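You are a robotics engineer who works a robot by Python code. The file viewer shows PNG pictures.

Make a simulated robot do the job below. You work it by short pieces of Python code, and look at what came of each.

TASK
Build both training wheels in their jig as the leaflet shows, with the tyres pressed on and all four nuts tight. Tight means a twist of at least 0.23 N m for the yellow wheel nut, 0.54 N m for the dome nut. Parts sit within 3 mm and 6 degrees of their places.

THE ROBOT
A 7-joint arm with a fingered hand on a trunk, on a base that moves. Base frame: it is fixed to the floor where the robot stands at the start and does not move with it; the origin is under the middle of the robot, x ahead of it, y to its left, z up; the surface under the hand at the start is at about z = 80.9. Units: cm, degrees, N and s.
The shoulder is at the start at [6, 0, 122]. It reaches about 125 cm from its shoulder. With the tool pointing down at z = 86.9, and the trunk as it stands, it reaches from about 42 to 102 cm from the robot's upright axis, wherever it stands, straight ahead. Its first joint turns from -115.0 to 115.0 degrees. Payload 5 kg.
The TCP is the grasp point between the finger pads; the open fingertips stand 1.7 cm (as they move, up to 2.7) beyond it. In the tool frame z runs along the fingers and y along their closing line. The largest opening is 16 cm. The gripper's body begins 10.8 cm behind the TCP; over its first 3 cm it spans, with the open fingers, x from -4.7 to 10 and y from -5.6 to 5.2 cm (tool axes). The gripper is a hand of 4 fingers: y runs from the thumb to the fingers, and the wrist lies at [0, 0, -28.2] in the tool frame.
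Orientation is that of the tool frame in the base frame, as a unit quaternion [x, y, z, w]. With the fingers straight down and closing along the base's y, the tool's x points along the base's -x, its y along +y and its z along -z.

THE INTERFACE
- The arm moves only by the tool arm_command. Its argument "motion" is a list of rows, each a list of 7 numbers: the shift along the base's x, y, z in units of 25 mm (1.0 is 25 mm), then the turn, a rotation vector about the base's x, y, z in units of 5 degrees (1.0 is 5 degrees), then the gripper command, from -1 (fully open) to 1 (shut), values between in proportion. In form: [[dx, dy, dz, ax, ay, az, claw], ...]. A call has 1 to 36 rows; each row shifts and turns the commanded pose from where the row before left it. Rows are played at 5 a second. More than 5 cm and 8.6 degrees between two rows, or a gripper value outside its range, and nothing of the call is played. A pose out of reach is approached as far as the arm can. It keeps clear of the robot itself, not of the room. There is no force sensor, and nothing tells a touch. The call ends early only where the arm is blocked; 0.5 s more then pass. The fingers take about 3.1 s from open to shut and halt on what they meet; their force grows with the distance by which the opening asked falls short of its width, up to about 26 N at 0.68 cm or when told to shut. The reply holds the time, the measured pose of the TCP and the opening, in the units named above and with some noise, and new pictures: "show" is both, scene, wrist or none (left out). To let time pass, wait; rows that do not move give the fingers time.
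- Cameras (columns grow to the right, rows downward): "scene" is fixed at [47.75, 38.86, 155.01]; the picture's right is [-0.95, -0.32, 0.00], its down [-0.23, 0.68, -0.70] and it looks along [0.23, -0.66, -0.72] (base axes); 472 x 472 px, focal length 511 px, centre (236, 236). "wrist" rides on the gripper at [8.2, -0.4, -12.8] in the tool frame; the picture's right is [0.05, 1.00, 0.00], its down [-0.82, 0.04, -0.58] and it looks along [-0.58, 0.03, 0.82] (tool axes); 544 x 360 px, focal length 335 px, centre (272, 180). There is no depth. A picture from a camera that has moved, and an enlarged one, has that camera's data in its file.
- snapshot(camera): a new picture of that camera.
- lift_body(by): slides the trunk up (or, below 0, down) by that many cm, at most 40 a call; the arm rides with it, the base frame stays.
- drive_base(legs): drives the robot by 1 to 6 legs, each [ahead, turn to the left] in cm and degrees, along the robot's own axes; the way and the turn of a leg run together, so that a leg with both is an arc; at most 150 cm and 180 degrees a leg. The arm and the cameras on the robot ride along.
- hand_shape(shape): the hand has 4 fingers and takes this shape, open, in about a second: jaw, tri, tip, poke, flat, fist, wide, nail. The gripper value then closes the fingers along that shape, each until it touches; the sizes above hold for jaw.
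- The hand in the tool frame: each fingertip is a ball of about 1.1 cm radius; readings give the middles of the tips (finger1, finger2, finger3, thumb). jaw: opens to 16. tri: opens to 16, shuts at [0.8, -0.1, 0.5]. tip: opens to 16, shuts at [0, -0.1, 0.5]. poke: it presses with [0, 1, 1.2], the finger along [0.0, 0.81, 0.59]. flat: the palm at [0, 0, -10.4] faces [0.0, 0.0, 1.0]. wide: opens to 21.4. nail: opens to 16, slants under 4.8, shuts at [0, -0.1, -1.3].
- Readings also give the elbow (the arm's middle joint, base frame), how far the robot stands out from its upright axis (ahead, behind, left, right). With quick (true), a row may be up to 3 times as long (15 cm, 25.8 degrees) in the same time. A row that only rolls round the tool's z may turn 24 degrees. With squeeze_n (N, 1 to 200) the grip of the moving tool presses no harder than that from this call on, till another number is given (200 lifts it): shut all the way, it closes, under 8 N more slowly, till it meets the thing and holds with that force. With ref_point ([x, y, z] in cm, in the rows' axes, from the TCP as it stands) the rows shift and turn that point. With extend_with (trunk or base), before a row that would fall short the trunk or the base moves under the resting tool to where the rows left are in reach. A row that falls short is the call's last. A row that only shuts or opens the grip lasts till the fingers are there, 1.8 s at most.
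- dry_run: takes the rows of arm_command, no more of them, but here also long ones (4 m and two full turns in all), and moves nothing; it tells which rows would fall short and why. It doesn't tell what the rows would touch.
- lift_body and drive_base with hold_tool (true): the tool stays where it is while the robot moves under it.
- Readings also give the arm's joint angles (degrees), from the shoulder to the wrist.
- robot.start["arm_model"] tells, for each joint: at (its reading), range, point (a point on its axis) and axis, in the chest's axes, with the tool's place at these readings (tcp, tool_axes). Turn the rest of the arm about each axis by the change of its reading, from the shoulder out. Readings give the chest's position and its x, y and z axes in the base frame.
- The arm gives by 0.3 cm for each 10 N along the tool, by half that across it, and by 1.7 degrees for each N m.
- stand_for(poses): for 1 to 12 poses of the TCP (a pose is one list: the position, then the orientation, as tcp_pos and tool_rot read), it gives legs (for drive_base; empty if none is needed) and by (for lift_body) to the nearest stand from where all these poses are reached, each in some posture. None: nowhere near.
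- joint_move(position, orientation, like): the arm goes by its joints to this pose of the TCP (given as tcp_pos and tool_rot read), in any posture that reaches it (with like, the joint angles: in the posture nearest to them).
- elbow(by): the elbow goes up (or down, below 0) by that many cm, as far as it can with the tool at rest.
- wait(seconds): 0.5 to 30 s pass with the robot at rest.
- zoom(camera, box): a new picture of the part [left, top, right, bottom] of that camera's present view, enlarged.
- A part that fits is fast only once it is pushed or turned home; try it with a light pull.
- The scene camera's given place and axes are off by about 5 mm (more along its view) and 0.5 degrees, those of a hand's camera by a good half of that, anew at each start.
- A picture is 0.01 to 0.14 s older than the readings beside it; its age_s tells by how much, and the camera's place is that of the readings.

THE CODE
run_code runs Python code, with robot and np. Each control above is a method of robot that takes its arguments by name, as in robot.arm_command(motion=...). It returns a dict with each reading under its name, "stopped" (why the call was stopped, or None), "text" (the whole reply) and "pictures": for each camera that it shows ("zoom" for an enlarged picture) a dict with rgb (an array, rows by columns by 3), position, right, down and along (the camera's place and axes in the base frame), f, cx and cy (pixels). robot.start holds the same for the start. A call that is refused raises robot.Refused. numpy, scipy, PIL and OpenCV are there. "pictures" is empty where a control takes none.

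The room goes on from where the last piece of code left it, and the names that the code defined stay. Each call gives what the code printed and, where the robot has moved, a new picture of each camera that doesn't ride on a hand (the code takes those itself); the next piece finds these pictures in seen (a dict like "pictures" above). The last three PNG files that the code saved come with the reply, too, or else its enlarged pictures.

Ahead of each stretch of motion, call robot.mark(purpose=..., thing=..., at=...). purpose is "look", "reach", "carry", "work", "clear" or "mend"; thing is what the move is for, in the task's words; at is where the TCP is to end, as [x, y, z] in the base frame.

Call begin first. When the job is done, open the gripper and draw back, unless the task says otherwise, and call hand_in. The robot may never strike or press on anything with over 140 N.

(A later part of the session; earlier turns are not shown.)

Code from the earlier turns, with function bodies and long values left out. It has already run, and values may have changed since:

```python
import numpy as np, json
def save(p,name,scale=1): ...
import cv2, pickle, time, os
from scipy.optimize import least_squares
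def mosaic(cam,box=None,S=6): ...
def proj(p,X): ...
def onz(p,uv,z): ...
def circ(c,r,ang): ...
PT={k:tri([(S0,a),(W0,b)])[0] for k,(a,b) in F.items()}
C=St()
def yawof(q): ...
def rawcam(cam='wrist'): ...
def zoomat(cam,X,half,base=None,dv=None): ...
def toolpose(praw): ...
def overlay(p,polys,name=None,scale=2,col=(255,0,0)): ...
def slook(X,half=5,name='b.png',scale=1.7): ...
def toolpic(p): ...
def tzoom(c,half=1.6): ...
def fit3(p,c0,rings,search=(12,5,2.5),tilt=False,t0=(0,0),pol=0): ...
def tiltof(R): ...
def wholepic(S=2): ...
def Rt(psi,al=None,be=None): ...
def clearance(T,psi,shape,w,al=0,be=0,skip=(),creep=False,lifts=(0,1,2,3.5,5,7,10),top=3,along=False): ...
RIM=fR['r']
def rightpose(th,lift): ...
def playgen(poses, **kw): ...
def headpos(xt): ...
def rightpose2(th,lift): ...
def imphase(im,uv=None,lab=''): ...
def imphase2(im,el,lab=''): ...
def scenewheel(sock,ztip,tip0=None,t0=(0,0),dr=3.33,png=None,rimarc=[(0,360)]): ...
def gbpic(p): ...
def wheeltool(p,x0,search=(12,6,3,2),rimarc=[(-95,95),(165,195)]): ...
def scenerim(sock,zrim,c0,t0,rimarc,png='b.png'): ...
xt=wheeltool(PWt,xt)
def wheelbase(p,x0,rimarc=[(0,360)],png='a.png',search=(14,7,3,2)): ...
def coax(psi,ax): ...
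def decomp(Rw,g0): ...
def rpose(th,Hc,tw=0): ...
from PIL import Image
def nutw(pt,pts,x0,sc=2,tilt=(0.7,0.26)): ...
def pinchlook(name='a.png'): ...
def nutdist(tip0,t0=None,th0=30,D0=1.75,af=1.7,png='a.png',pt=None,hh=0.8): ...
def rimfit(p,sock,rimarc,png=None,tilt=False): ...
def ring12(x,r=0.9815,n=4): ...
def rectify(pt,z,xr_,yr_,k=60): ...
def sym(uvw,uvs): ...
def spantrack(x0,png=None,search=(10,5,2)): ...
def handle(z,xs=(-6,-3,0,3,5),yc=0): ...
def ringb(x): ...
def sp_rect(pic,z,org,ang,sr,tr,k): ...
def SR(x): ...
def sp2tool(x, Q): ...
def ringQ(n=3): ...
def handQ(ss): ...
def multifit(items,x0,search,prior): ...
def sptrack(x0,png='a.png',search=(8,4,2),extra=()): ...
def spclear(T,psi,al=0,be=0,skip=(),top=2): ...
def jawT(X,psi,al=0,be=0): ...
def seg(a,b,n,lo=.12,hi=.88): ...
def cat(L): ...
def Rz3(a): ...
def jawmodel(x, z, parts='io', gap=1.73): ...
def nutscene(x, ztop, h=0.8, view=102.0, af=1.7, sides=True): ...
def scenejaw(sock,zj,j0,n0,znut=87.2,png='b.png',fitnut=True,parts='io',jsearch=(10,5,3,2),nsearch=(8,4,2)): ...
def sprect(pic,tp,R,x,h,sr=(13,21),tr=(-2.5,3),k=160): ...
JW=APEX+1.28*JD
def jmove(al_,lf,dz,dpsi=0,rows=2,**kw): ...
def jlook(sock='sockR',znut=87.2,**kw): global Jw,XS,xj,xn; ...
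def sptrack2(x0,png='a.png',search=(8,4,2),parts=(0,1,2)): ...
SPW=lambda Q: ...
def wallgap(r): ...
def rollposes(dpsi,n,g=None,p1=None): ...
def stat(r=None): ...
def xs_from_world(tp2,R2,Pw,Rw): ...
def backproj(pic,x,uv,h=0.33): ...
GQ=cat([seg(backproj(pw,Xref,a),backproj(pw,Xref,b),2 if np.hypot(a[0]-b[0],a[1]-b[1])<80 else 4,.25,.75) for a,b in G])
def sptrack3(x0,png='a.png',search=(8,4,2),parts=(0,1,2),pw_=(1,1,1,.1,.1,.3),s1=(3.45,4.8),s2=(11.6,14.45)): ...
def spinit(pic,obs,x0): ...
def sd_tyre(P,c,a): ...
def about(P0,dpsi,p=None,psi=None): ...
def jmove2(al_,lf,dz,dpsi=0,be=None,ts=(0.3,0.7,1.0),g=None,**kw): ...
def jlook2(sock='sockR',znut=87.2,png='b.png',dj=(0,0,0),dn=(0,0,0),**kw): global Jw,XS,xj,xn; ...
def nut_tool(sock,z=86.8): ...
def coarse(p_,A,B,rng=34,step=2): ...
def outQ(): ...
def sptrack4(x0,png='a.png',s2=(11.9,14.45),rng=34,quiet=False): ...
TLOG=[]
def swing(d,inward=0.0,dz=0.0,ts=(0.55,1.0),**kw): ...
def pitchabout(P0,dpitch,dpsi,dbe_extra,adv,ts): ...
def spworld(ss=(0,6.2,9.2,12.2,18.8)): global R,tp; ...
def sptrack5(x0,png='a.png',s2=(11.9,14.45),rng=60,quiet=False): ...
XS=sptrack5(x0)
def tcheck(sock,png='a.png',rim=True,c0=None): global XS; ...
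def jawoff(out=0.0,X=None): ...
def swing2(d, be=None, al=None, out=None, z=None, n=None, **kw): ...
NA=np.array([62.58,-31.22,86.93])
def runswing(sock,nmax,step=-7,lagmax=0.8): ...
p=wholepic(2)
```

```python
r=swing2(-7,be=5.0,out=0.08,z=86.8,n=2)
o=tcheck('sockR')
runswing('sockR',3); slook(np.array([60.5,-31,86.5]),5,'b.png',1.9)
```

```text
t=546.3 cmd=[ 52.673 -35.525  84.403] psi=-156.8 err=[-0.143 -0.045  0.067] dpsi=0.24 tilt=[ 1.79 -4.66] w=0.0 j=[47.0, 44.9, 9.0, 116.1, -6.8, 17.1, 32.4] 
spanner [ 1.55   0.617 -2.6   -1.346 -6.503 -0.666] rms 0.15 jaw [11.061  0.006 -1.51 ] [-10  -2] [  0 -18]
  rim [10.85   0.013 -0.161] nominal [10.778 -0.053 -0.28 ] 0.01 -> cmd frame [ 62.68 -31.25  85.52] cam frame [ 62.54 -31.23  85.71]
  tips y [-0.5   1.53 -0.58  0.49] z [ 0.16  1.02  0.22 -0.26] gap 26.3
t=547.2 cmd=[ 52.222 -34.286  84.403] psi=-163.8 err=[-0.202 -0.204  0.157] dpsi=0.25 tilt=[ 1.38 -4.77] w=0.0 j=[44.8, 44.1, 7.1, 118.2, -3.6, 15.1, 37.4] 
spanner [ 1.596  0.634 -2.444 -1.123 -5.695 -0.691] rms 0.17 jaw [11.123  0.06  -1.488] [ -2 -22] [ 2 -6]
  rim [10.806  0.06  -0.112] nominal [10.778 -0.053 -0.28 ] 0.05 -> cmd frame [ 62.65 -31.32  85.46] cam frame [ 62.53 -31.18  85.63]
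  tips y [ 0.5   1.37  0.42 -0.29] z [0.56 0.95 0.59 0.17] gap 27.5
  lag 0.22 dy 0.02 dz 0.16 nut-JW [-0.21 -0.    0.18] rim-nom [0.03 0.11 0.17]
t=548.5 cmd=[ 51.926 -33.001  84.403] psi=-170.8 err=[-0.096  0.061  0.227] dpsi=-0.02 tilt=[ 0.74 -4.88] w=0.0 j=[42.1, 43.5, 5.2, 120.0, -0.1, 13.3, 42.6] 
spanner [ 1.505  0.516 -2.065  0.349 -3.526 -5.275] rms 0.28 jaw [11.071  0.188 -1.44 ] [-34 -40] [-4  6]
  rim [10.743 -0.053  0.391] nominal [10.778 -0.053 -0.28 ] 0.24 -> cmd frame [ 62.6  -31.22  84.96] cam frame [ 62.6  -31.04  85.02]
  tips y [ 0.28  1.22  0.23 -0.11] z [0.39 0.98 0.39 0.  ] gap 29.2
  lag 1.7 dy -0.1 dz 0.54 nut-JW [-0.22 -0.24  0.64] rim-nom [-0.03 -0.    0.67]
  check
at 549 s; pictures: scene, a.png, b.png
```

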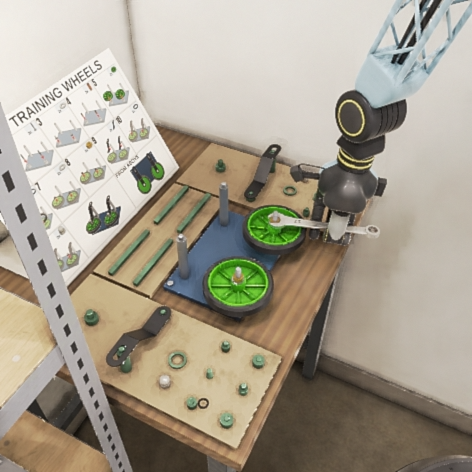

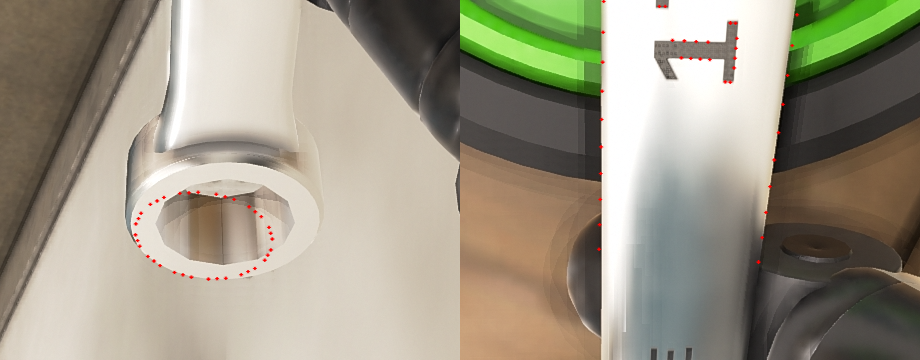

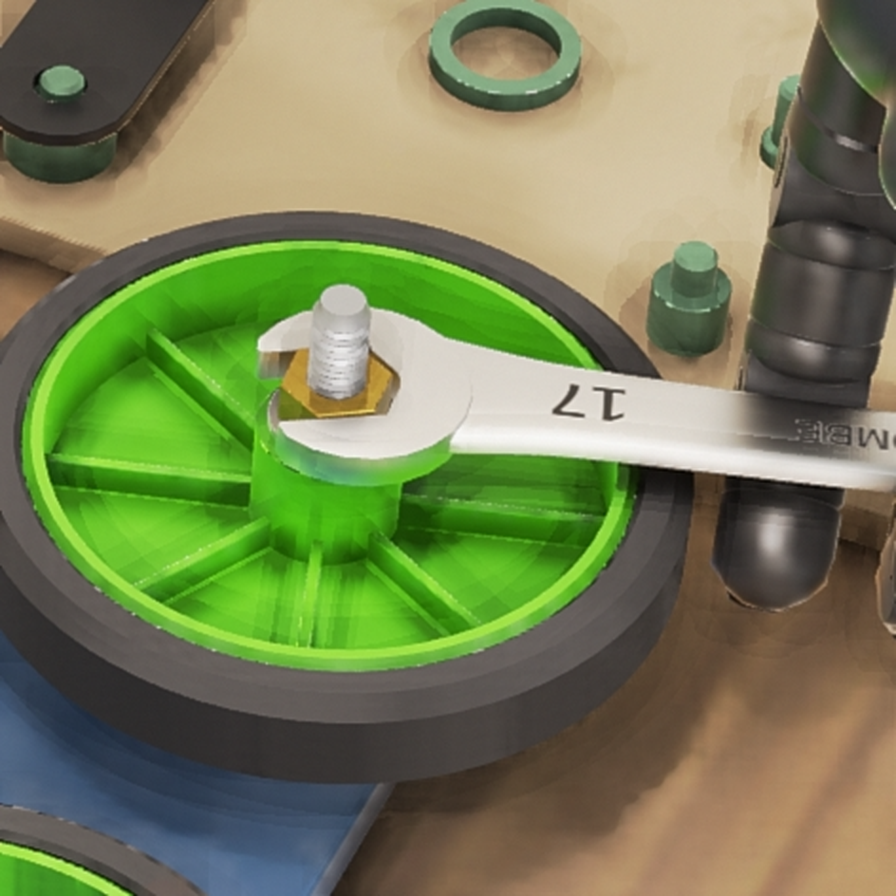

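```python
def sptrack5(x0,png='a.png',s2=(11.9,14.45),rng=60,quiet=False):
    x0=np.array(x0,float); RQ=ringQ(); HQ=cat([handQ(np.linspace(*s2,10)),GQ])
    p1=tzoom(sp2tool(x0,(0,0,.55))[0],2.4); p2=tzoom(sp2tool(x0,(13.4,0,0))[0],1.9)
    d2=coarse(p2,sp2tool(x0,GQ[0]),sp2tool(x0,GQ[1]),rng)
    Q=cat([RQ,outQ()]); A,B=sp2tool(x0,Q[0]),sp2tool(x0,Q[1])
    a=proj(p1,A); t=proj(p1,B)-a; t/=np.linalg.norm(t,axis=1)[:,None]; n=np.stack([t[:,1],-t[:,0]],1); c=proj(p1,sp2tool(x0,(0,0,.55)))[0]
    L=cv2.GaussianBlur(np.log(p1['rgb'].astype(np.float32)+12),(0,0),1.3); gx=cv2.Sobel(L,cv2.CV_32F,1,0); gy=cv2.Sobel(L,cv2.CV_32F,0,1); H_,W_=L.shape[:2]; cand=[]
    for sc in (0.95,1.0,1.05):
        aa=c+(a-c)*sc
        for du in range(-rng,rng+1,2):
            for dv in range(-rng,rng+1,2):
                u=np.round(aa[:,0]+du-.5).astype(int); v=np.round(aa[:,1]+dv-.5).astype(int); ok=(u>=0)&(u<W_)&(v>=0)&(v<H_); u=np.clip(u,0,W_-1); v=np.clip(v,0,H_-1)
                g=np.linalg.norm(gx[v,u]*n[:,:1]+gy[v,u]*n[:,1:],axis=1); cand.append(((np.minimum(g,0.15)**.5*ok).mean(),du,dv))
    cand.sort(reverse=True); d1=np.array(cand[0][1:])
    t1=c+d1; t2=proj(p2,sp2tool(x0,(14.3,0,.33)))[0]+d2
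    o=least_squares(lambda x:np.r_[proj(p1,sp2tool(x,(0,0,.55)))[0]-t1,proj(p2,sp2tool(x,(14.3,0,.33)))[0]-t2,(x-x0)*[1,1,3,.1,.1,3]],x0); x1=o.x
    items=[(p1,lambda x:(sp2tool(x,RQ[0]),sp2tool(x,RQ[1]))),(p2,lambda x:(sp2tool(x,HQ[0]),sp2tool(x,HQ[1])))]
    x,rms=multifit(items,x1,(5,3,2),lambda x:(x-x1)*np.array([1,1,1,.1,.1,.05]))
    if not quiet: print('spanner',x.round(3),'rms',round(rms,2),'jaw',sp2tool(x,JW)[0].round(3),d1,d2)
    if png: Image.fromarray(np.hstack([overlay(p_,[m(x)[0]],None,1)[:,40:500] for p_,m in items])).save(png)
    return x
XS[5]=0; XS[3]=-0.5; XS[1]=0.6
o=tcheck('sockR'); spworld(); save(wholepic(2),'c.png',1)
xj,xn=scenejaw('sockR',87.15,[62.7,-31.4,C.psi+199-XS[3]],[62.65,-31.3,C.psi+199-XS[3]-90],png='b.png')
```

```text
spanner [ 1.512  0.634 -2.11  -1.193 -3.049  1.955] rms 0.17 jaw [11.074  0.047 -1.614] [10 -2] [-2  0]
  rim [10.733 -0.051  0.428] nominal [10.778 -0.053 -0.28 ] 0.05 -> cmd frame [ 62.6  -31.22  84.92] cam frame [ 62.6  -31.04  84.98]
  tips y [ 0.28  1.22  0.23 -0.11] z [0.39 0.98 0.39 0.  ] gap 29.2
  s 0 tool [-7.72  0.83 -2.6 ] base [ 44.33 -34.89  86.4 ]
  s 6.2 tool [-1.53  0.7  -2.27] base [ 50.43 -33.77  86.61]
  s 9.2 tool [ 1.46  0.63 -2.11] base [ 53.37 -33.23  86.71]
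  s 12.2 tool [ 4.46  0.57 -1.95] base [ 56.32 -32.69  86.81]
  s 18.8 tool [11.05  0.44 -1.6 ] base [ 62.81 -31.5   87.03]
  pitch 1.9 cam-cmd [0.09 0.2  0.08]
jaw [ 62.75  -31.304  26.01 ] 0.2 nut [ 62.698 -31.234 -62.66 ] 0.21 | nut in jaw frame (along, left) [-0.016  0.086] angle 1.3
at 549 s; pictures: a.png, c.png, b.png
```

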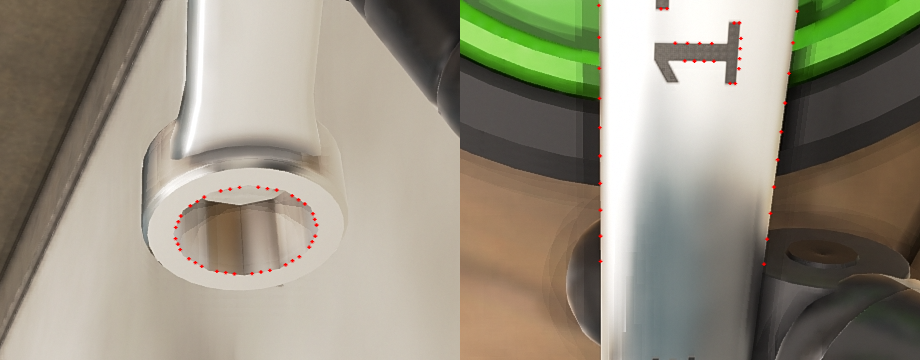

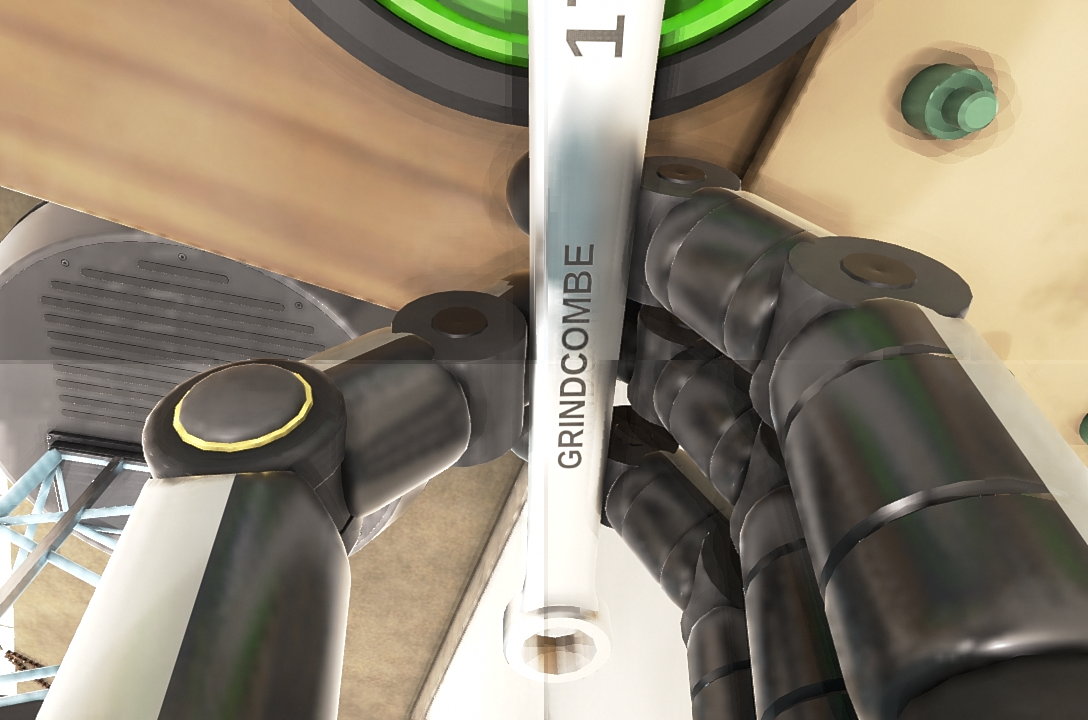

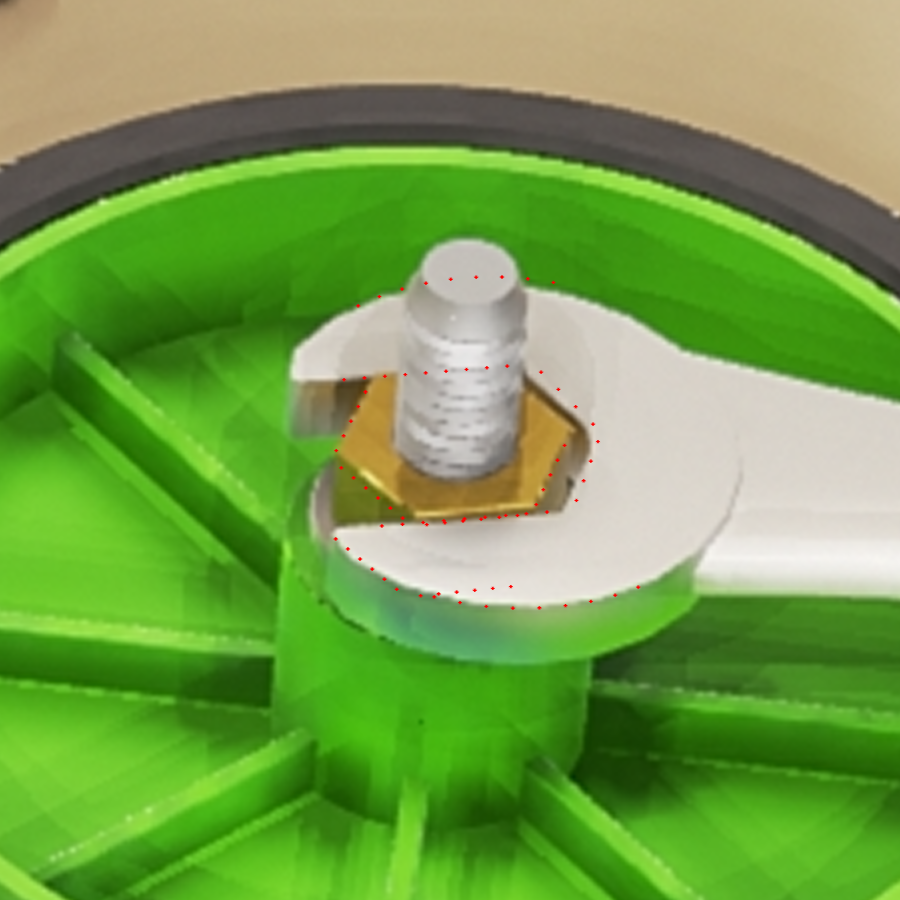

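```python
def tcheck(sock,png='a.png',rim=True):
    global XS
    XS=sptrack5(XS,png=png,rng=44); r=C.last; ft=np.array(r['fingertips']); out=dict(psi=C.psi,XS=XS.copy(),ft=ft,err=np.array(r['tcp_pos'])-C.p,dpsi=((yawof(r['tool_rot'])[0]-C.psi+180)%360)-180,j=r['joint angles'])
    if rim:
        pw2=toolpic(mosaic('wrist',[60,0,484,100],3)); base=rawcam(); tp,R=toolpose(base); t0=tiltof(R)
        c0=Rt(C.psi).T@(np.r_[NA[:2],85.52]-C.p)-[0.09,0,0]
        fs=[fit3(gbpic(pw2),c0,[(RIM,0,[(137,166),(194,223)])],search=s_,t0=t0) for s_ in ((24,10,4,2),(10,4,2),(5,3,2))]
        f=min(fs,key=lambda f:abs(f['c'][2]-c0[2])+f['rms']); out['rim']=f['c']; out['f']=f; out['pw']=pw2; out['c0']=c0
        print('  rim',f['c'],'nominal',c0,round(f['rms'],2),'-> cmd frame',(C.p+Rt(C.psi)@(f['c']+[.09,0,0])).round(2),'cam frame',(tp+R@f['c']).round(2))
    print('  tips y',ft[:,1],'z',ft[:,2],'gap',wallgap(r)); TLOG.append(out); return out
def nutlook(sock,znut=87.2,zj=87.15,png='b.png'):
    global xj,xn
    a=C.psi+197-XS[3]; c=PT[sock][:2]
    xj,xn=scenejaw(sock,zj,[c[0],c[1],a],[c[0],c[1],a-90],znut=znut,png=png); print('  hand jaw axis',round(C.psi+195.3,1),'nut flats',round(xn[2]+90,1),'diff',round(xn[2]+90-C.psi-195.3,1))
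for ps in (-195,-200,-205,-210,-215):
    T=NA-Rt(ps,0,3.3)@jawoff(0.0); print(ps,clearance(T,ps,'jaw',0,0,3.3,skip=('yL','yR')), spclear(T,ps,0,3.3,('yL','yR')))
r=swing2(-8,be=3.3,out=0.0,z=86.82,n=2); o=tcheck('sockR'); nutlook('sockR')
```

```text
-195 [(0.71, 'wheelR', 'outer'), (5.28, 'plate', 'outer'), (5.37, 'socks', 'outer')] [(0.46, 'wheelR', 'sp8'), (2.98, 'socks', 'sp11')]
-200 [(0.72, 'wheelR', 'outer'), (5.26, 'plate', 'outer'), (5.37, 'socks', 'outer')] [(0.46, 'wheelR', 'sp8'), (2.98, 'socks', 'sp11')]
-205 [(0.72, 'wheelR', 'outer'), (5.18, 'plate', 'outer'), (5.37, 'socks', 'outer')] [(0.46, 'wheelR', 'sp8'), (2.98, 'socks', 'sp11')]
-210 [(0.72, 'wheelR', 'outer'), (4.46, 'wheelL', 'thumb'), (5.06, 'plate', 'outer')] [(0.46, 'wheelR', 'sp8'), (2.98, 'socks', 'sp11')]
-215 [(0.72, 'wheelR', 'outer'), (3.54, 'wheelL', 'thumb'), (4.88, 'plate', 'outer')] [(0.46, 'wheelR', 'sp8'), (2.98, 'socks', 'sp11')]
t=549.5 cmd=[ 51.619 -31.404  84.572] psi=-178.8 err=[-0.079 -0.076  0.098] dpsi=0.17 tilt=[ 0.04 -3.09] w=0.0 j=[37.1, 42.8, 1.6, 120.8, 3.7, 14.0, 49.3] 
spanner [ 1.573  0.539 -2.276  0.262 -5.145  1.839] rms 0.23 jaw [11.122  0.195 -1.429] [-24  30] [ 2 -6]
  rim [10.969  0.124 -0.399] nominal [10.909  0.047 -0.316] 0.08 -> cmd frame [ 62.64 -31.3   85.61] cam frame [ 62.67 -31.16  85.71]
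  tips y [-0.64  1.7  -0.72  0.81] z [ 0.14  1.29  0.1  -0.39] gap 31.7
jaw [ 62.973 -31.226  18.421] 0.21 nut [ 62.658 -31.214 -73.738] 0.22 | nut in jaw frame (along, left) [-0.295  0.111] angle -2.2
  hand jaw axis 16.5 nut flats 16.3 diff -0.2
at 550 s; pictures: scene, a.png, b.png
```

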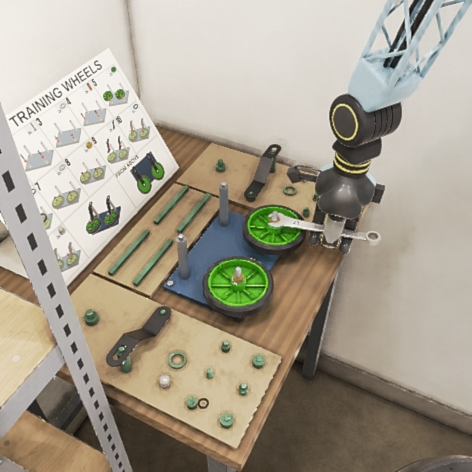

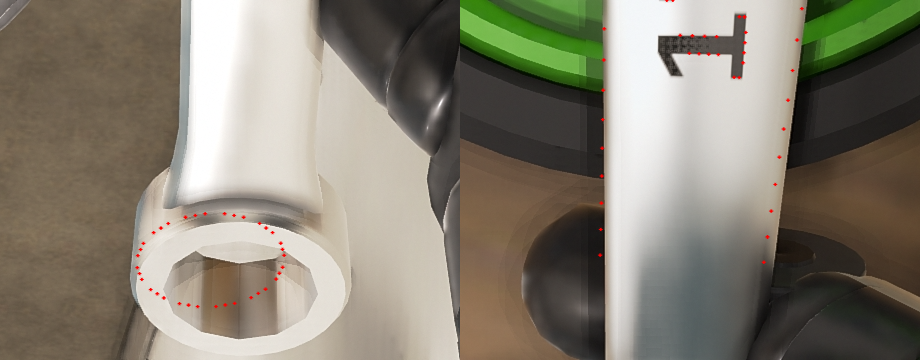

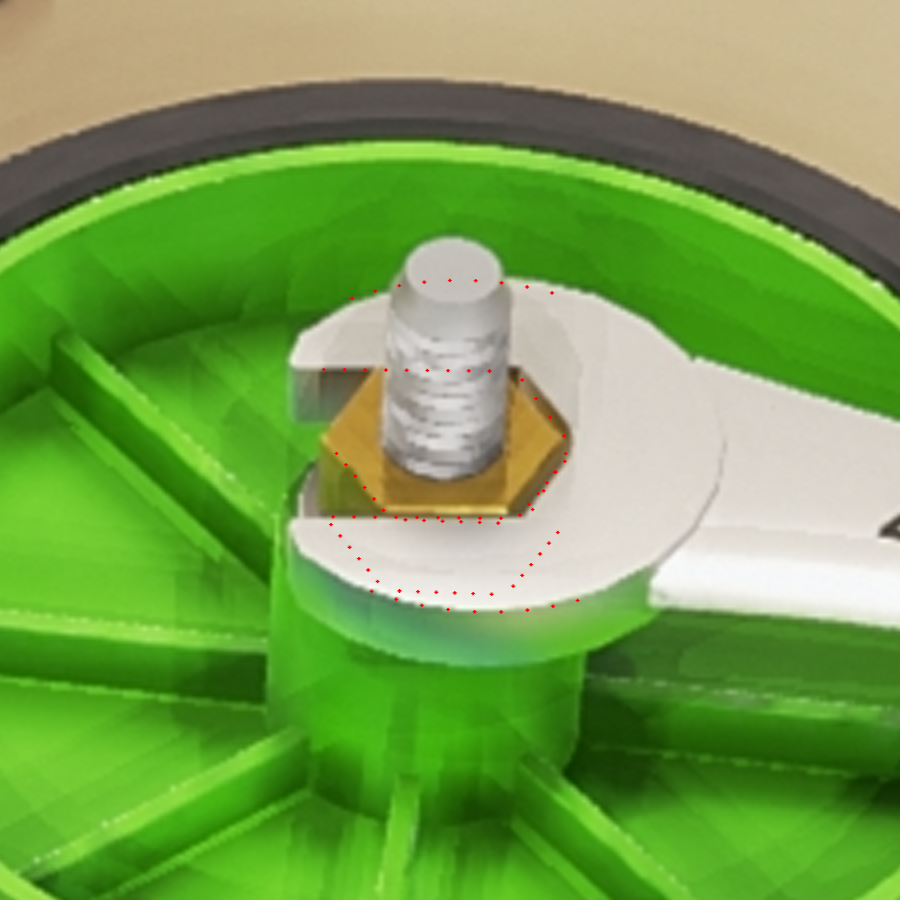

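```python
XS=sptrack5(XS,rng=70); spworld(); save(wholepic(2),'c.png',1)
for ps in (-220,-225,-230,-235):
    T=NA-Rt(ps,0,5)@jawoff(0.0); print(ps,clearance(T,ps,'jaw',0,0,5,skip=('yL','yR')), spclear(T,ps,0,5,('yL','yR')))
```

```text
spanner [ 1.654  0.292 -2.719  0.979 -5.816 -1.957] rms 0.21 jaw [11.193  0.067 -1.734] [-34  32] [-18  -4]
  s 0 tool [-7.55  0.13 -3.66] base [ 44.02 -31.65  87.98]
  s 6.2 tool [-1.38  0.24 -3.03] base [ 50.21 -31.6   87.68]
  s 9.2 tool [ 1.6   0.29 -2.72] base [ 53.21 -31.57  87.54]
  s 12.2 tool [ 4.59  0.34 -2.42] base [ 56.2  -31.55  87.39]
  s 18.8 tool [11.15  0.45 -1.75] base [ 62.79 -31.49  87.07]
  pitch -2.8 cam-cmd [0.12 0.1  0.16]
-220 [(0.75, 'wheelR', 'outer'), (2.43, 'wheelL', 'thumb'), (4.49, 'plate', 'outer')] [(0.46, 'wheelR', 'sp12'), (3.03, 'socks', 'sp12')]
-225 [(0.75, 'wheelR', 'outer'), (1.56, 'wheelL', 'thumb'), (4.21, 'plate', 'outer')] [(0.44, 'wheelR', 'sp12'), (3.03, 'socks', 'sp12')]
-230 [(0.69, 'wheelL', 'thumb'), (0.75, 'wheelR', 'outer'), (3.89, 'plate', 'outer')] [(0.44, 'wheelR', 'sp12'), (3.03, 'socks', 'sp12')]
-235 [(-0.14, 'wheelL', 'thumb'), (0.75, 'wheelR', 'outer'), (3.53, 'plate', 'outer')] [(0.43, 'wheelR', 'sp12'), (3.03, 'socks', 'sp12')]
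at 550 s; pictures: a.png, c.png
```

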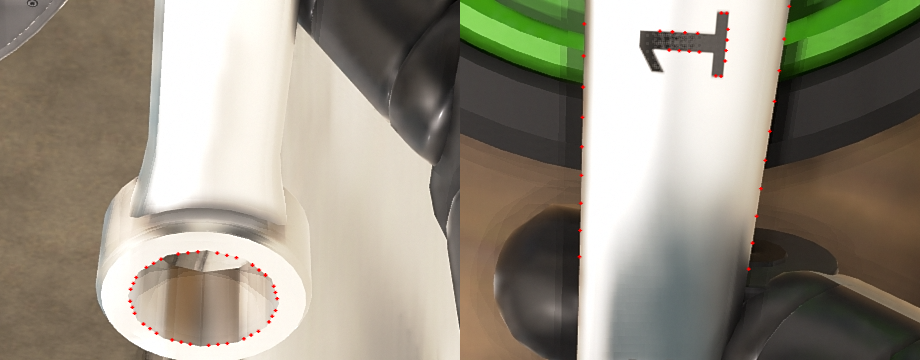

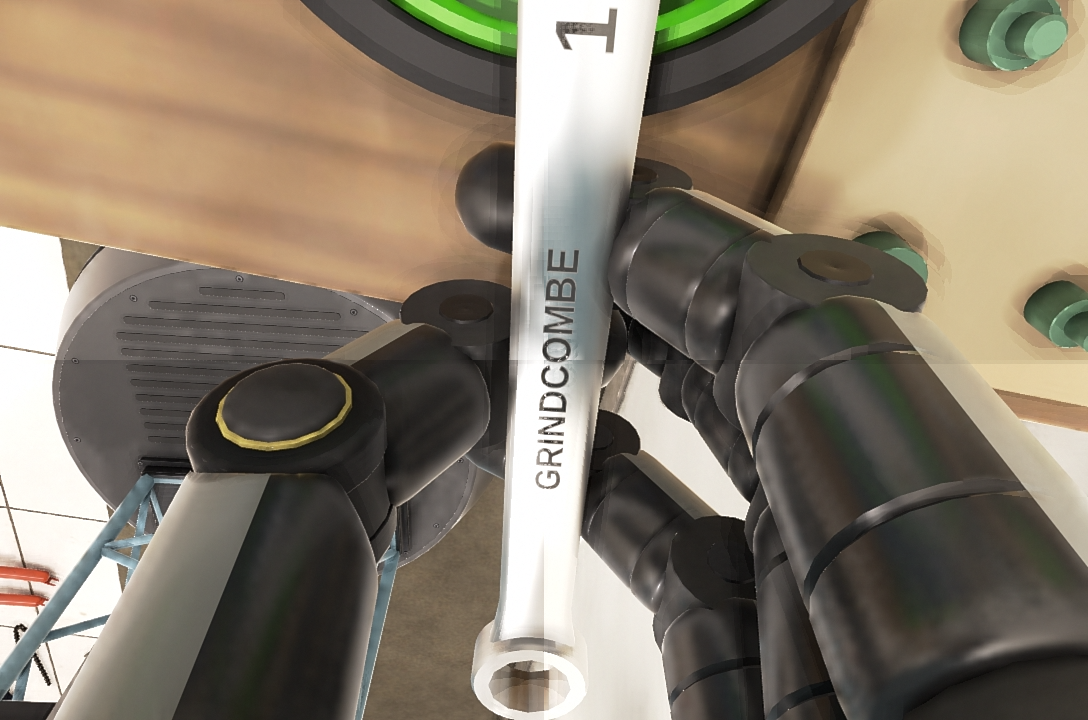

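```python
def tstep(sock,d,be=None,out=0.0,z=None,nut=True,znut=87.2,**kw):
    swing2(d,be=be,out=out,z=z,n=2,**kw)
    global XS
    XS=sptrack5(XS,rng=70,quiet=True,png=None); o=tcheck(sock)
    axt=o['rim']+Rt(C.psi).T@np.array([0,0,1.3]); o['out']=axt-sp2tool(XS,JW)[0]; print('  nut-JW',o['out'].round(2),'pitch',round(C.be+XS[4],1))
    if nut: nutlook(sock,znut,znut-.05)
    return o
o=tstep('sockR',-8,be=4.5)
```

```text
t=551.0 cmd=[ 51.643 -29.85   84.213] psi=-186.8 err=[-0.133 -0.2    0.027] dpsi=-0.21 tilt=[-0.62 -4.44] w=0.0 j=[35.0, 42.6, 0.7, 123.0, 8.1, 10.5, 54.6] 
spanner [ 1.437  0.357 -2.433  5.773 -0.726  1.19 ] rms 0.49 jaw [11.011  0.935 -2.32 ] [ 16 -20] [42 42]
  rim [11.051  0.096 -0.431] nominal [11.001  0.067 -0.438] 0.04 -> cmd frame [ 62.63 -31.25  85.52] cam frame [ 62.55 -31.09  85.68]
  tips y [ 0.57  1.03  0.46 -0.97] z [0.65 0.81 0.54 0.41] gap 33.0
  nut-JW [ 0.14 -0.84  0.59] pitch 3.8
jaw [ 62.607 -31.36    1.966] 0.24 nut [ 62.557 -31.09  -97.885] 0.38 | nut in jaw frame (along, left) [-0.041  0.272] angle -9.9
  hand jaw axis 8.5 nut flats -7.9 diff -16.4
at 551 s; pictures: scene, a.png, b.png
```

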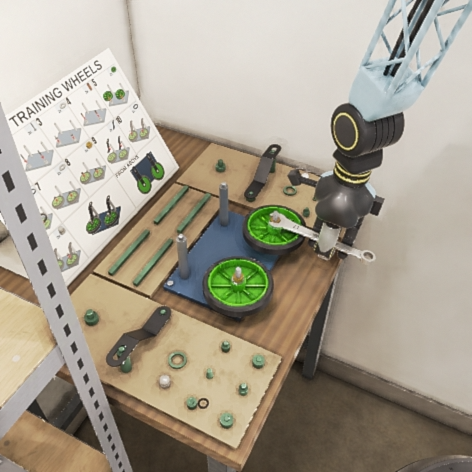

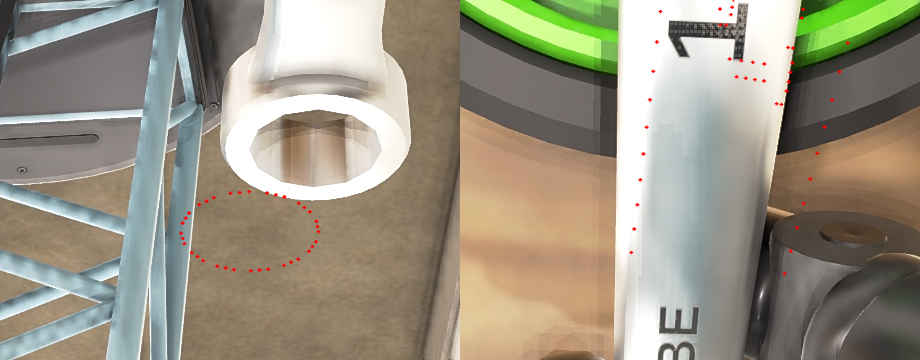

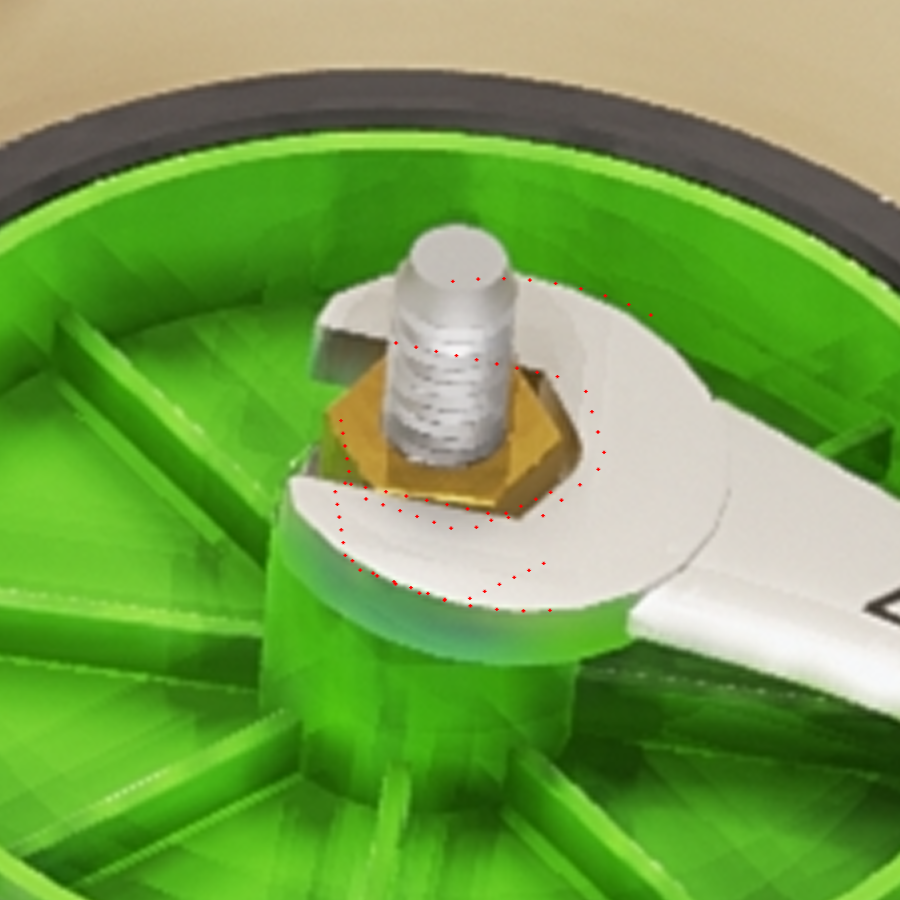

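```python
def edgescore(p_,A,B,c,rng,step,scales=(1.0,),cap=0.15,sig=1.3):
    a=proj(p_,A); t=proj(p_,B)-a; t/=np.linalg.norm(t,axis=1)[:,None]; n=np.stack([t[:,1],-t[:,0]],1)
    L=cv2.GaussianBlur(np.log(p_['rgb'].astype(np.float32)+12),(0,0),sig); gx=cv2.Sobel(L,cv2.CV_32F,1,0); gy=cv2.Sobel(L,cv2.CV_32F,0,1); H_,W_=L.shape[:2]
    D=np.array([(du,dv) for du in range(-rng,rng+1,step) for dv in range(-rng,rng+1,step)]); best=(-1,None,1)
    for sc in scales:
        aa=c+(a-c)*sc; u=np.round(aa[None,:,0]+D[:,:1]-.5).astype(int); v=np.round(aa[None,:,1]+D[:,1:]-.5).astype(int); ok=(u>=0)&(u<W_)&(v>=0)&(v<H_); u=np.clip(u,0,W_-1); v=np.clip(v,0,H_-1)
        g=np.linalg.norm(gx[v,u]*n[None,:,:1]+gy[v,u]*n[None,:,1:],axis=2); gt=np.linalg.norm(-gx[v,u]*n[None,:,1:]+gy[v,u]*n[None,:,:1],axis=2)
        s=(np.minimum(np.maximum(g-gt,0),cap)**.5*ok).mean(1); j=s.argmax()
        if s[j]>best[0]: best=(s[j],D[j],sc)
    return best
def sptrack6(x0,png='a.png',quiet=False):
    x0=np.array(x0,float); x0[5]=np.clip(x0[5],-3,3); Q=cat([ringQ(),outQ()])
    for it,(h1,h2,r1,r2) in enumerate([(4.0,2.6,110,70),(2.4,1.9,16,12)]):
        p1=tzoom(sp2tool(x0,(0,0,.55))[0],h1); p2=tzoom(sp2tool(x0,(13.4,0,0))[0],h2)
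        c1=proj(p1,sp2tool(x0,(0,0,.55)))[0]; c2=proj(p2,sp2tool(x0,(14.3,0,.33)))[0]
        s1,d1,k1=edgescore(p1,sp2tool(x0,Q[0]),sp2tool(x0,Q[1]),c1,r1,2,(0.92,0.96,1,1.04,1.08) if it==0 else (1,))
        HQ=cat([handQ(np.linspace(11.9,14.45,10)),GQ]); s2,d2,k2=edgescore(p2,sp2tool(x0,HQ[0]),sp2tool(x0,HQ[1]),c2,r2,2,(0.92,0.96,1,1.04,1.08) if it==0 else (1,),cap=0.6)
        dep=lambda p_,x,q:(sp2tool(x,q)[0]-p_['position'])@p_['along']
        o=least_squares(lambda x:np.r_[proj(p1,sp2tool(x,(0,0,.55)))[0]-c1-d1,proj(p2,sp2tool(x,(14.3,0,.33)))[0]-c2-d2,(dep(p2,x,(14.3,0,.33))-dep(p2,x0,(14.3,0,.33))/k2)*3,(x-x0)*[1,1,1,.1,.1,3]],x0); x0=o.x
    RQ=ringQ(); x1=x0.copy()
    items=[(p1,lambda x:(sp2tool(x,RQ[0]),sp2tool(x,RQ[1]))),(p2,lambda x:(sp2tool(x,HQ[0]),sp2tool(x,HQ[1])))]
    x,rms=multifit(items,x1,(6,4,2),lambda x:(x-x1)*np.array([1,1,1,.1,.1,.05]))
    if not quiet: print('spanner',x.round(3),'rms',round(rms,2),'jaw',sp2tool(x,JW)[0].round(3),round(s1,2),round(s2,2))
    if png: Image.fromarray(np.hstack([overlay(p_,[m(x)[0]],None,1)[:,40:500] for p_,m in items])).save(png)
    return x
XS=sptrack6([1.6,0.45,-1.8,0,-1,0]); spworld(); save(wholepic(2),'c.png',1); nutlook('sockR')
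```

```text
spanner [ 1.687  0.401 -1.597  0.394  1.659  0.91 ] rms 0.03 jaw [11.27   0.079 -1.881] 0.38 0.55
  s 0 tool [-7.56  0.34 -1.33] base [ 44.03 -29.1   85.13]
  s 6.2 tool [-1.36  0.38 -1.51] base [ 50.15 -29.88  85.79]
  s 9.2 tool [ 1.64  0.4  -1.6 ] base [ 53.11 -30.26  86.11]
  s 12.2 tool [ 4.64  0.42 -1.68] base [ 56.06 -30.63  86.43]
  s 18.8 tool [11.23  0.47 -1.87] base [ 62.57 -31.46  87.14]
  pitch 6.1 cam-cmd [0.01 0.17 0.18]
jaw [ 62.609 -31.359   2.075] 0.24 nut [ 62.544 -31.076 -94.914] 0.3 | nut in jaw frame (along, left) [-0.055  0.285] angle -7.0
  hand jaw axis 8.5 nut flats -4.9 diff -13.4
at 551 s; pictures: a.png, c.png, b.png
```

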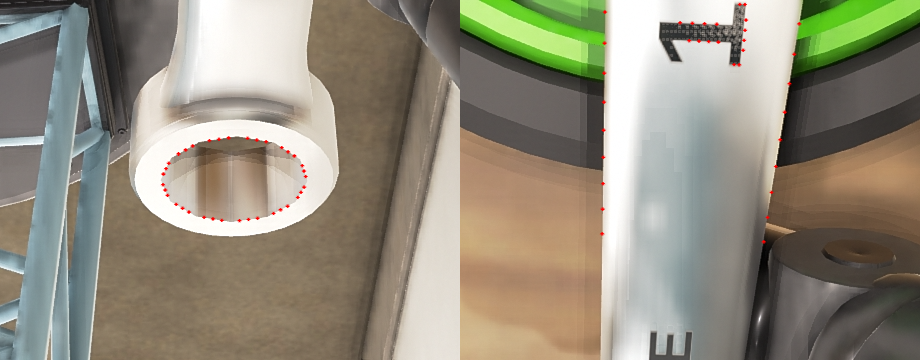

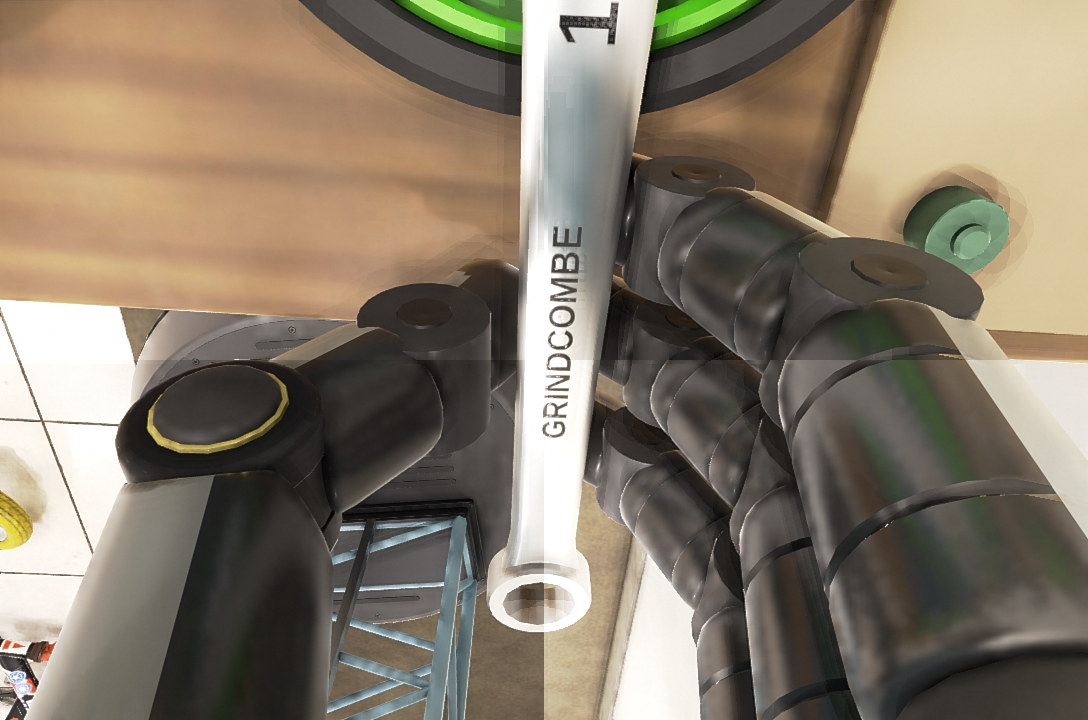

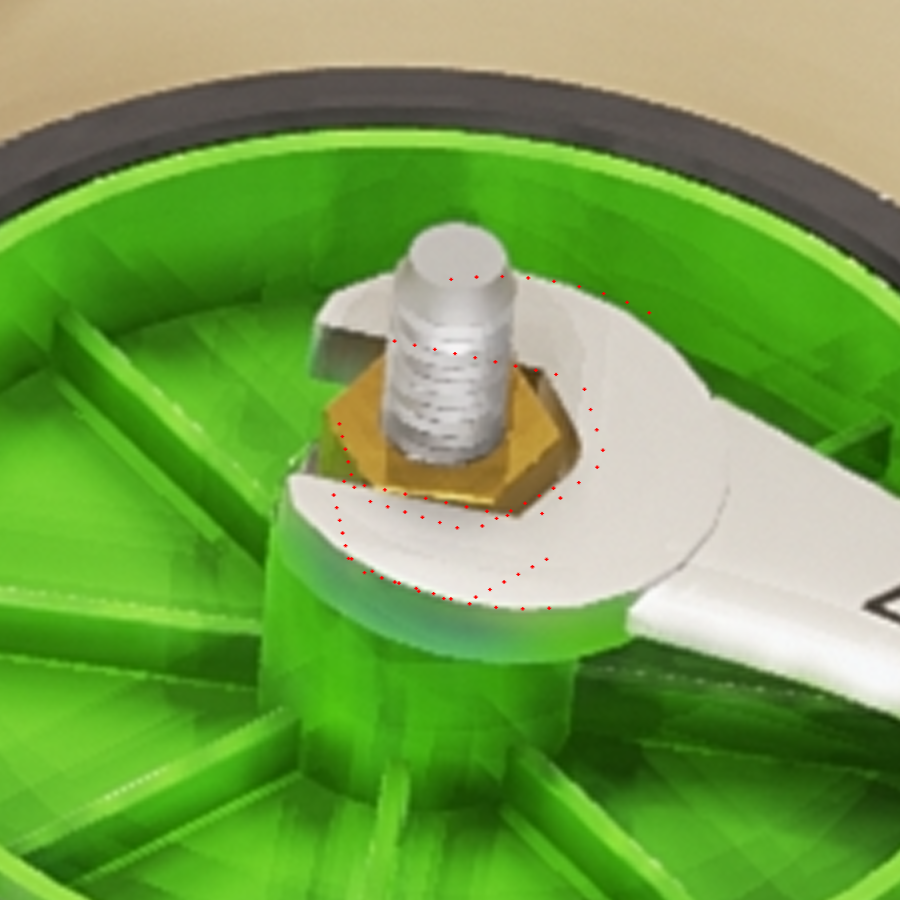

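```python
sptrack5=lambda x0,png='a.png',rng=0,quiet=False: sptrack6(x0,png=png,quiet=quiet)
def hextop(x,z,af=1.70,n=7):
    L=[]; rr=af/np.sqrt(3)
    for k in range(6):
        a0=np.radians(x[2]+60*k-30); a1=a0+np.pi/3; L.append(seg([x[0]+rr*np.cos(a0),x[1]+rr*np.sin(a0),z],[x[0]+rr*np.cos(a1),x[1]+rr*np.sin(a1),z],n))
    return cat(L)
def nutlook(sock,znut=87.2,zj=None,png='b.png',th0=None,zt=88.98):
    global xn,xt
    s=zoomat('scene',np.r_[PT[sock][:2],znut+.3],2); c=PT[sock][:2]; th0=C.psi+195.3-XS[3]-90 if th0 is None else th0
    tipm=lambda x:(circ([x[0],x[1],zt],.38,np.radians(np.arange(0,360,15))),circ([x[0],x[1],zt],.38,np.radians(np.arange(0,360,15))+.01))
    A,B=tipm(c); _,d,_=edgescore(s,A,B,proj(s,np.r_[c,zt])[0],22,1,sig=1.0); c1=np.ravel(onz(s,proj(s,np.r_[c,zt])[0]+d,zt))[:2]
    xt,r0=multifit([(s,tipm)],c1,(2,1.5),lambda x:(x-c1)*.5)
    def vis(x0):
        A,B=hextop(x0,znut); uv=proj(s,A); a=proj(s,np.r_[x0[:2],znut])[0]; b=proj(s,np.r_[xt,zt])[0]; t=np.clip((uv-a)@(b-a)/((b-a)@(b-a)),0,1); dist=np.linalg.norm(uv-a-t[:,None]*(b-a),axis=1)
        return dist>0.6*s['f']/((np.r_[c,znut]-s['position'])@s['along'])
    c2=c+(xt-c)*.72; best=None
    for dth in (-6,-3,0,3,6):
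        x0=np.r_[c2,th0+dth]; m=vis(x0); A,B=hextop(x0,znut); sc,d,_=edgescore(s,A[m],B[m],proj(s,np.r_[c2,znut])[0],8,1,sig=1.0,cap=1.0)
        if best is None or sc>best[0]: best=(sc,np.r_[np.ravel(onz(s,proj(s,np.r_[c2,znut])[0]+d,znut))[:2],th0+dth],m)
    x0,m=best[1:]; mk=lambda x:tuple(v[m] for v in hextop(x,znut))
    xn,r1=multifit([(s,mk)],x0,(2.5,1.5),lambda x:(x-x0)*[.5,.5,.02])
    print('  tip',xt.round(3),'nut',xn.round(3),round(r1,2),'| hand jaw axis',round(C.psi+195.3,1),'nut flats',round(xn[2]+90,1),'diff',round(xn[2]+90-C.psi-195.3,1))
    if png:
        im=overlay(s,[mk(xn)[0],tipm(xt)[0]],None,4); q=(proj(s,np.r_[c,znut])[0]*4).astype(int); Image.fromarray(im[max(0,q[1]-400):q[1]+400,max(0,q[0]-450):q[0]+450]).save(png)
nutlook('sockR',png='c.png')
XS=np.array([1.69,0.4,-1.2,0,0.8,0])
o=tstep('sockR',-8,be=-0.3,out=0.0,z=86.82,squeeze_n=8)
```

```text
tip [ 62.702 -31.437] nut [ 62.691 -31.347 -80.906] 0.21 | hand jaw axis 8.5 nut flats 9.1 diff 0.6
t=552.2 cmd=[ 51.676 -28.328  85.545] psi=-194.8 err=[ 0.014 -0.122  0.275] dpsi=-0.14 tilt=[0.04 0.34] w=0.0 j=[27.4, 41.6, -5.4, 121.6, 11.4, 17.5, 62.7] 
spanner [ 1.925 -0.012 -1.547  7.007  0.85  -2.715] rms 0.23 jaw [11.485  0.773 -1.671] 0.25 0.3
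  rim [11.199 -0.033  0.159] nominal [11.191  0.012 -0.034] 0.26 -> cmd frame [ 62.6  -31.18  85.33] cam frame [ 62.43 -30.99  85.53]
  tips y [ 0.2   1.58  0.14 -0.16] z [0.63 1.08 0.48 0.13] gap 37.3
  nut-JW [-0.29 -0.81  0.53] pitch 0.5
  tip [ 62.719 -31.42 ] nut [ 62.67  -31.333 -92.886] 0.36 | hand jaw axis 0.5 nut flats -2.9 diff -3.4
at 552 s; pictures: scene, c.png, a.png, b.png
```

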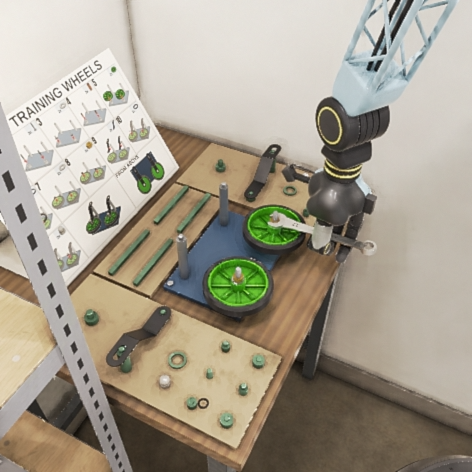

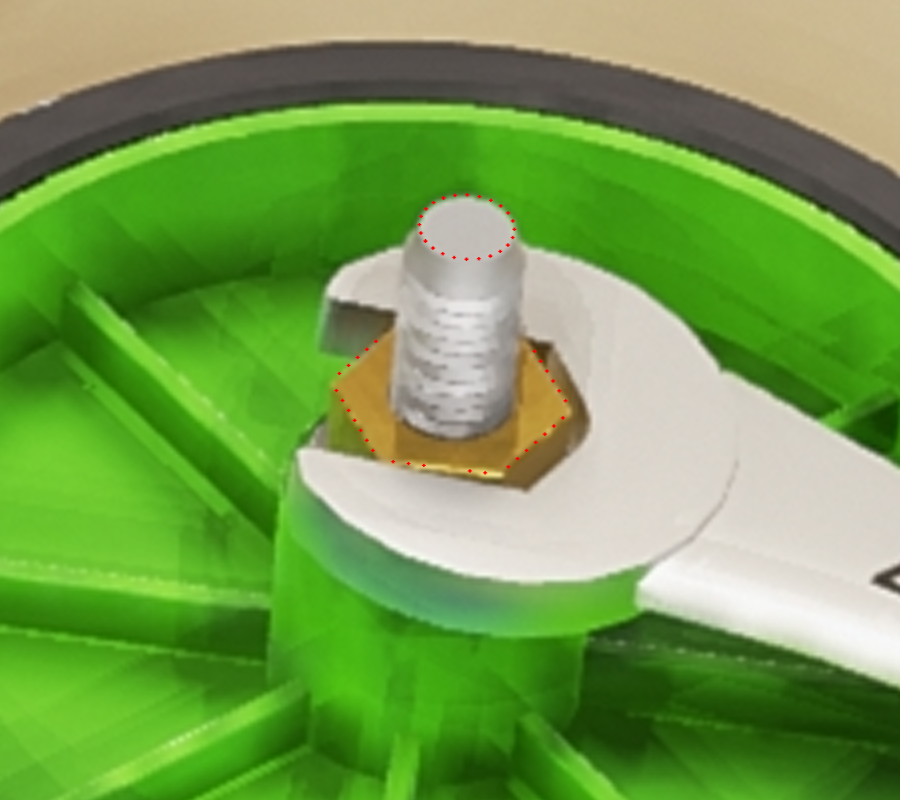

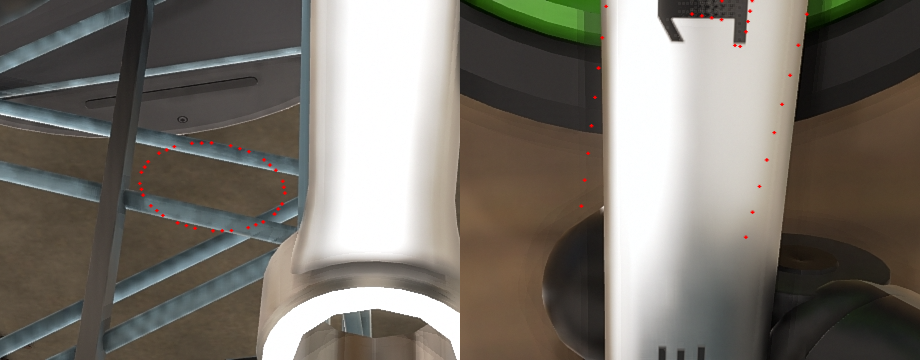

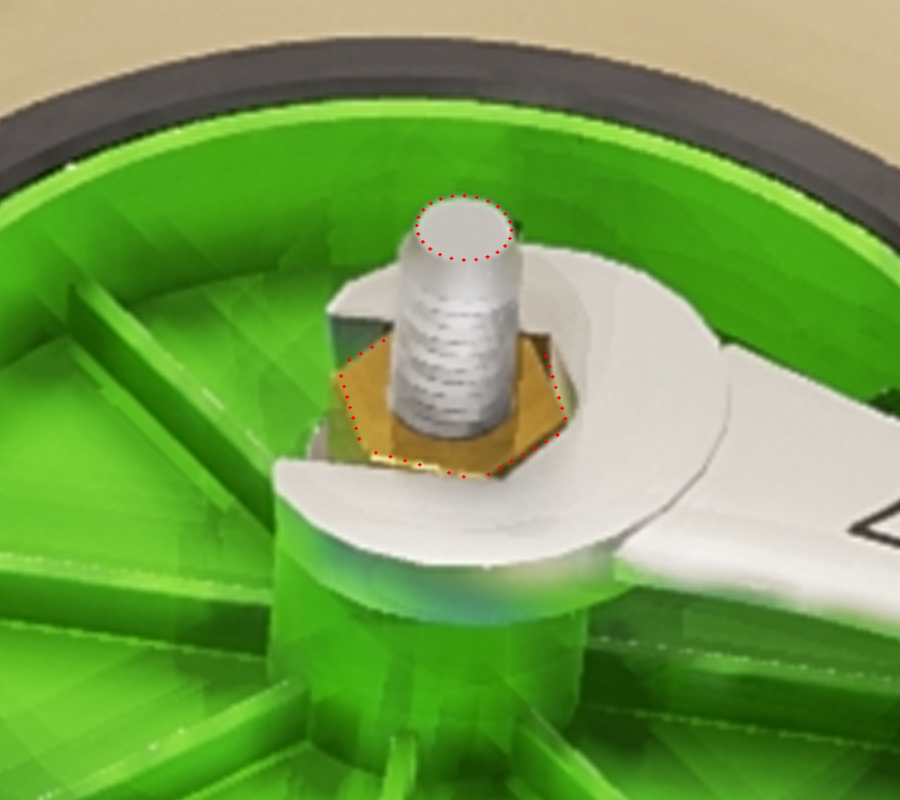

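```python
XS=sptrack6([1.8,0.5,-2.4,0,-8,0]); spworld(); save(wholepic(2),'c.png',1); slook(np.array([55,-29,87]),11,'b.png',1.9)
```

```text
spanner [ 1.84   0.667 -2.569 -1.743 -7.346 -2.653] rms 0.19 jaw [11.328 -0.009 -1.326] 0.26 0.46
  s 0 tool [-7.33  0.95 -3.75] base [ 44.31 -27.15  89.56]
  s 6.2 tool [-1.18  0.76 -2.96] base [ 50.29 -28.56  88.73]
  s 9.2 tool [ 1.79  0.67 -2.58] base [ 53.18 -29.24  88.33]
  s 12.2 tool [ 4.76  0.58 -2.19] base [ 56.07 -29.92  87.92]
  s 18.8 tool [11.31  0.38 -1.35] base [ 62.44 -31.42  87.04]
  pitch -7.7 cam-cmd [-0.07  0.2   0.22]
at 552 s; pictures: a.png, c.png, b.png
```

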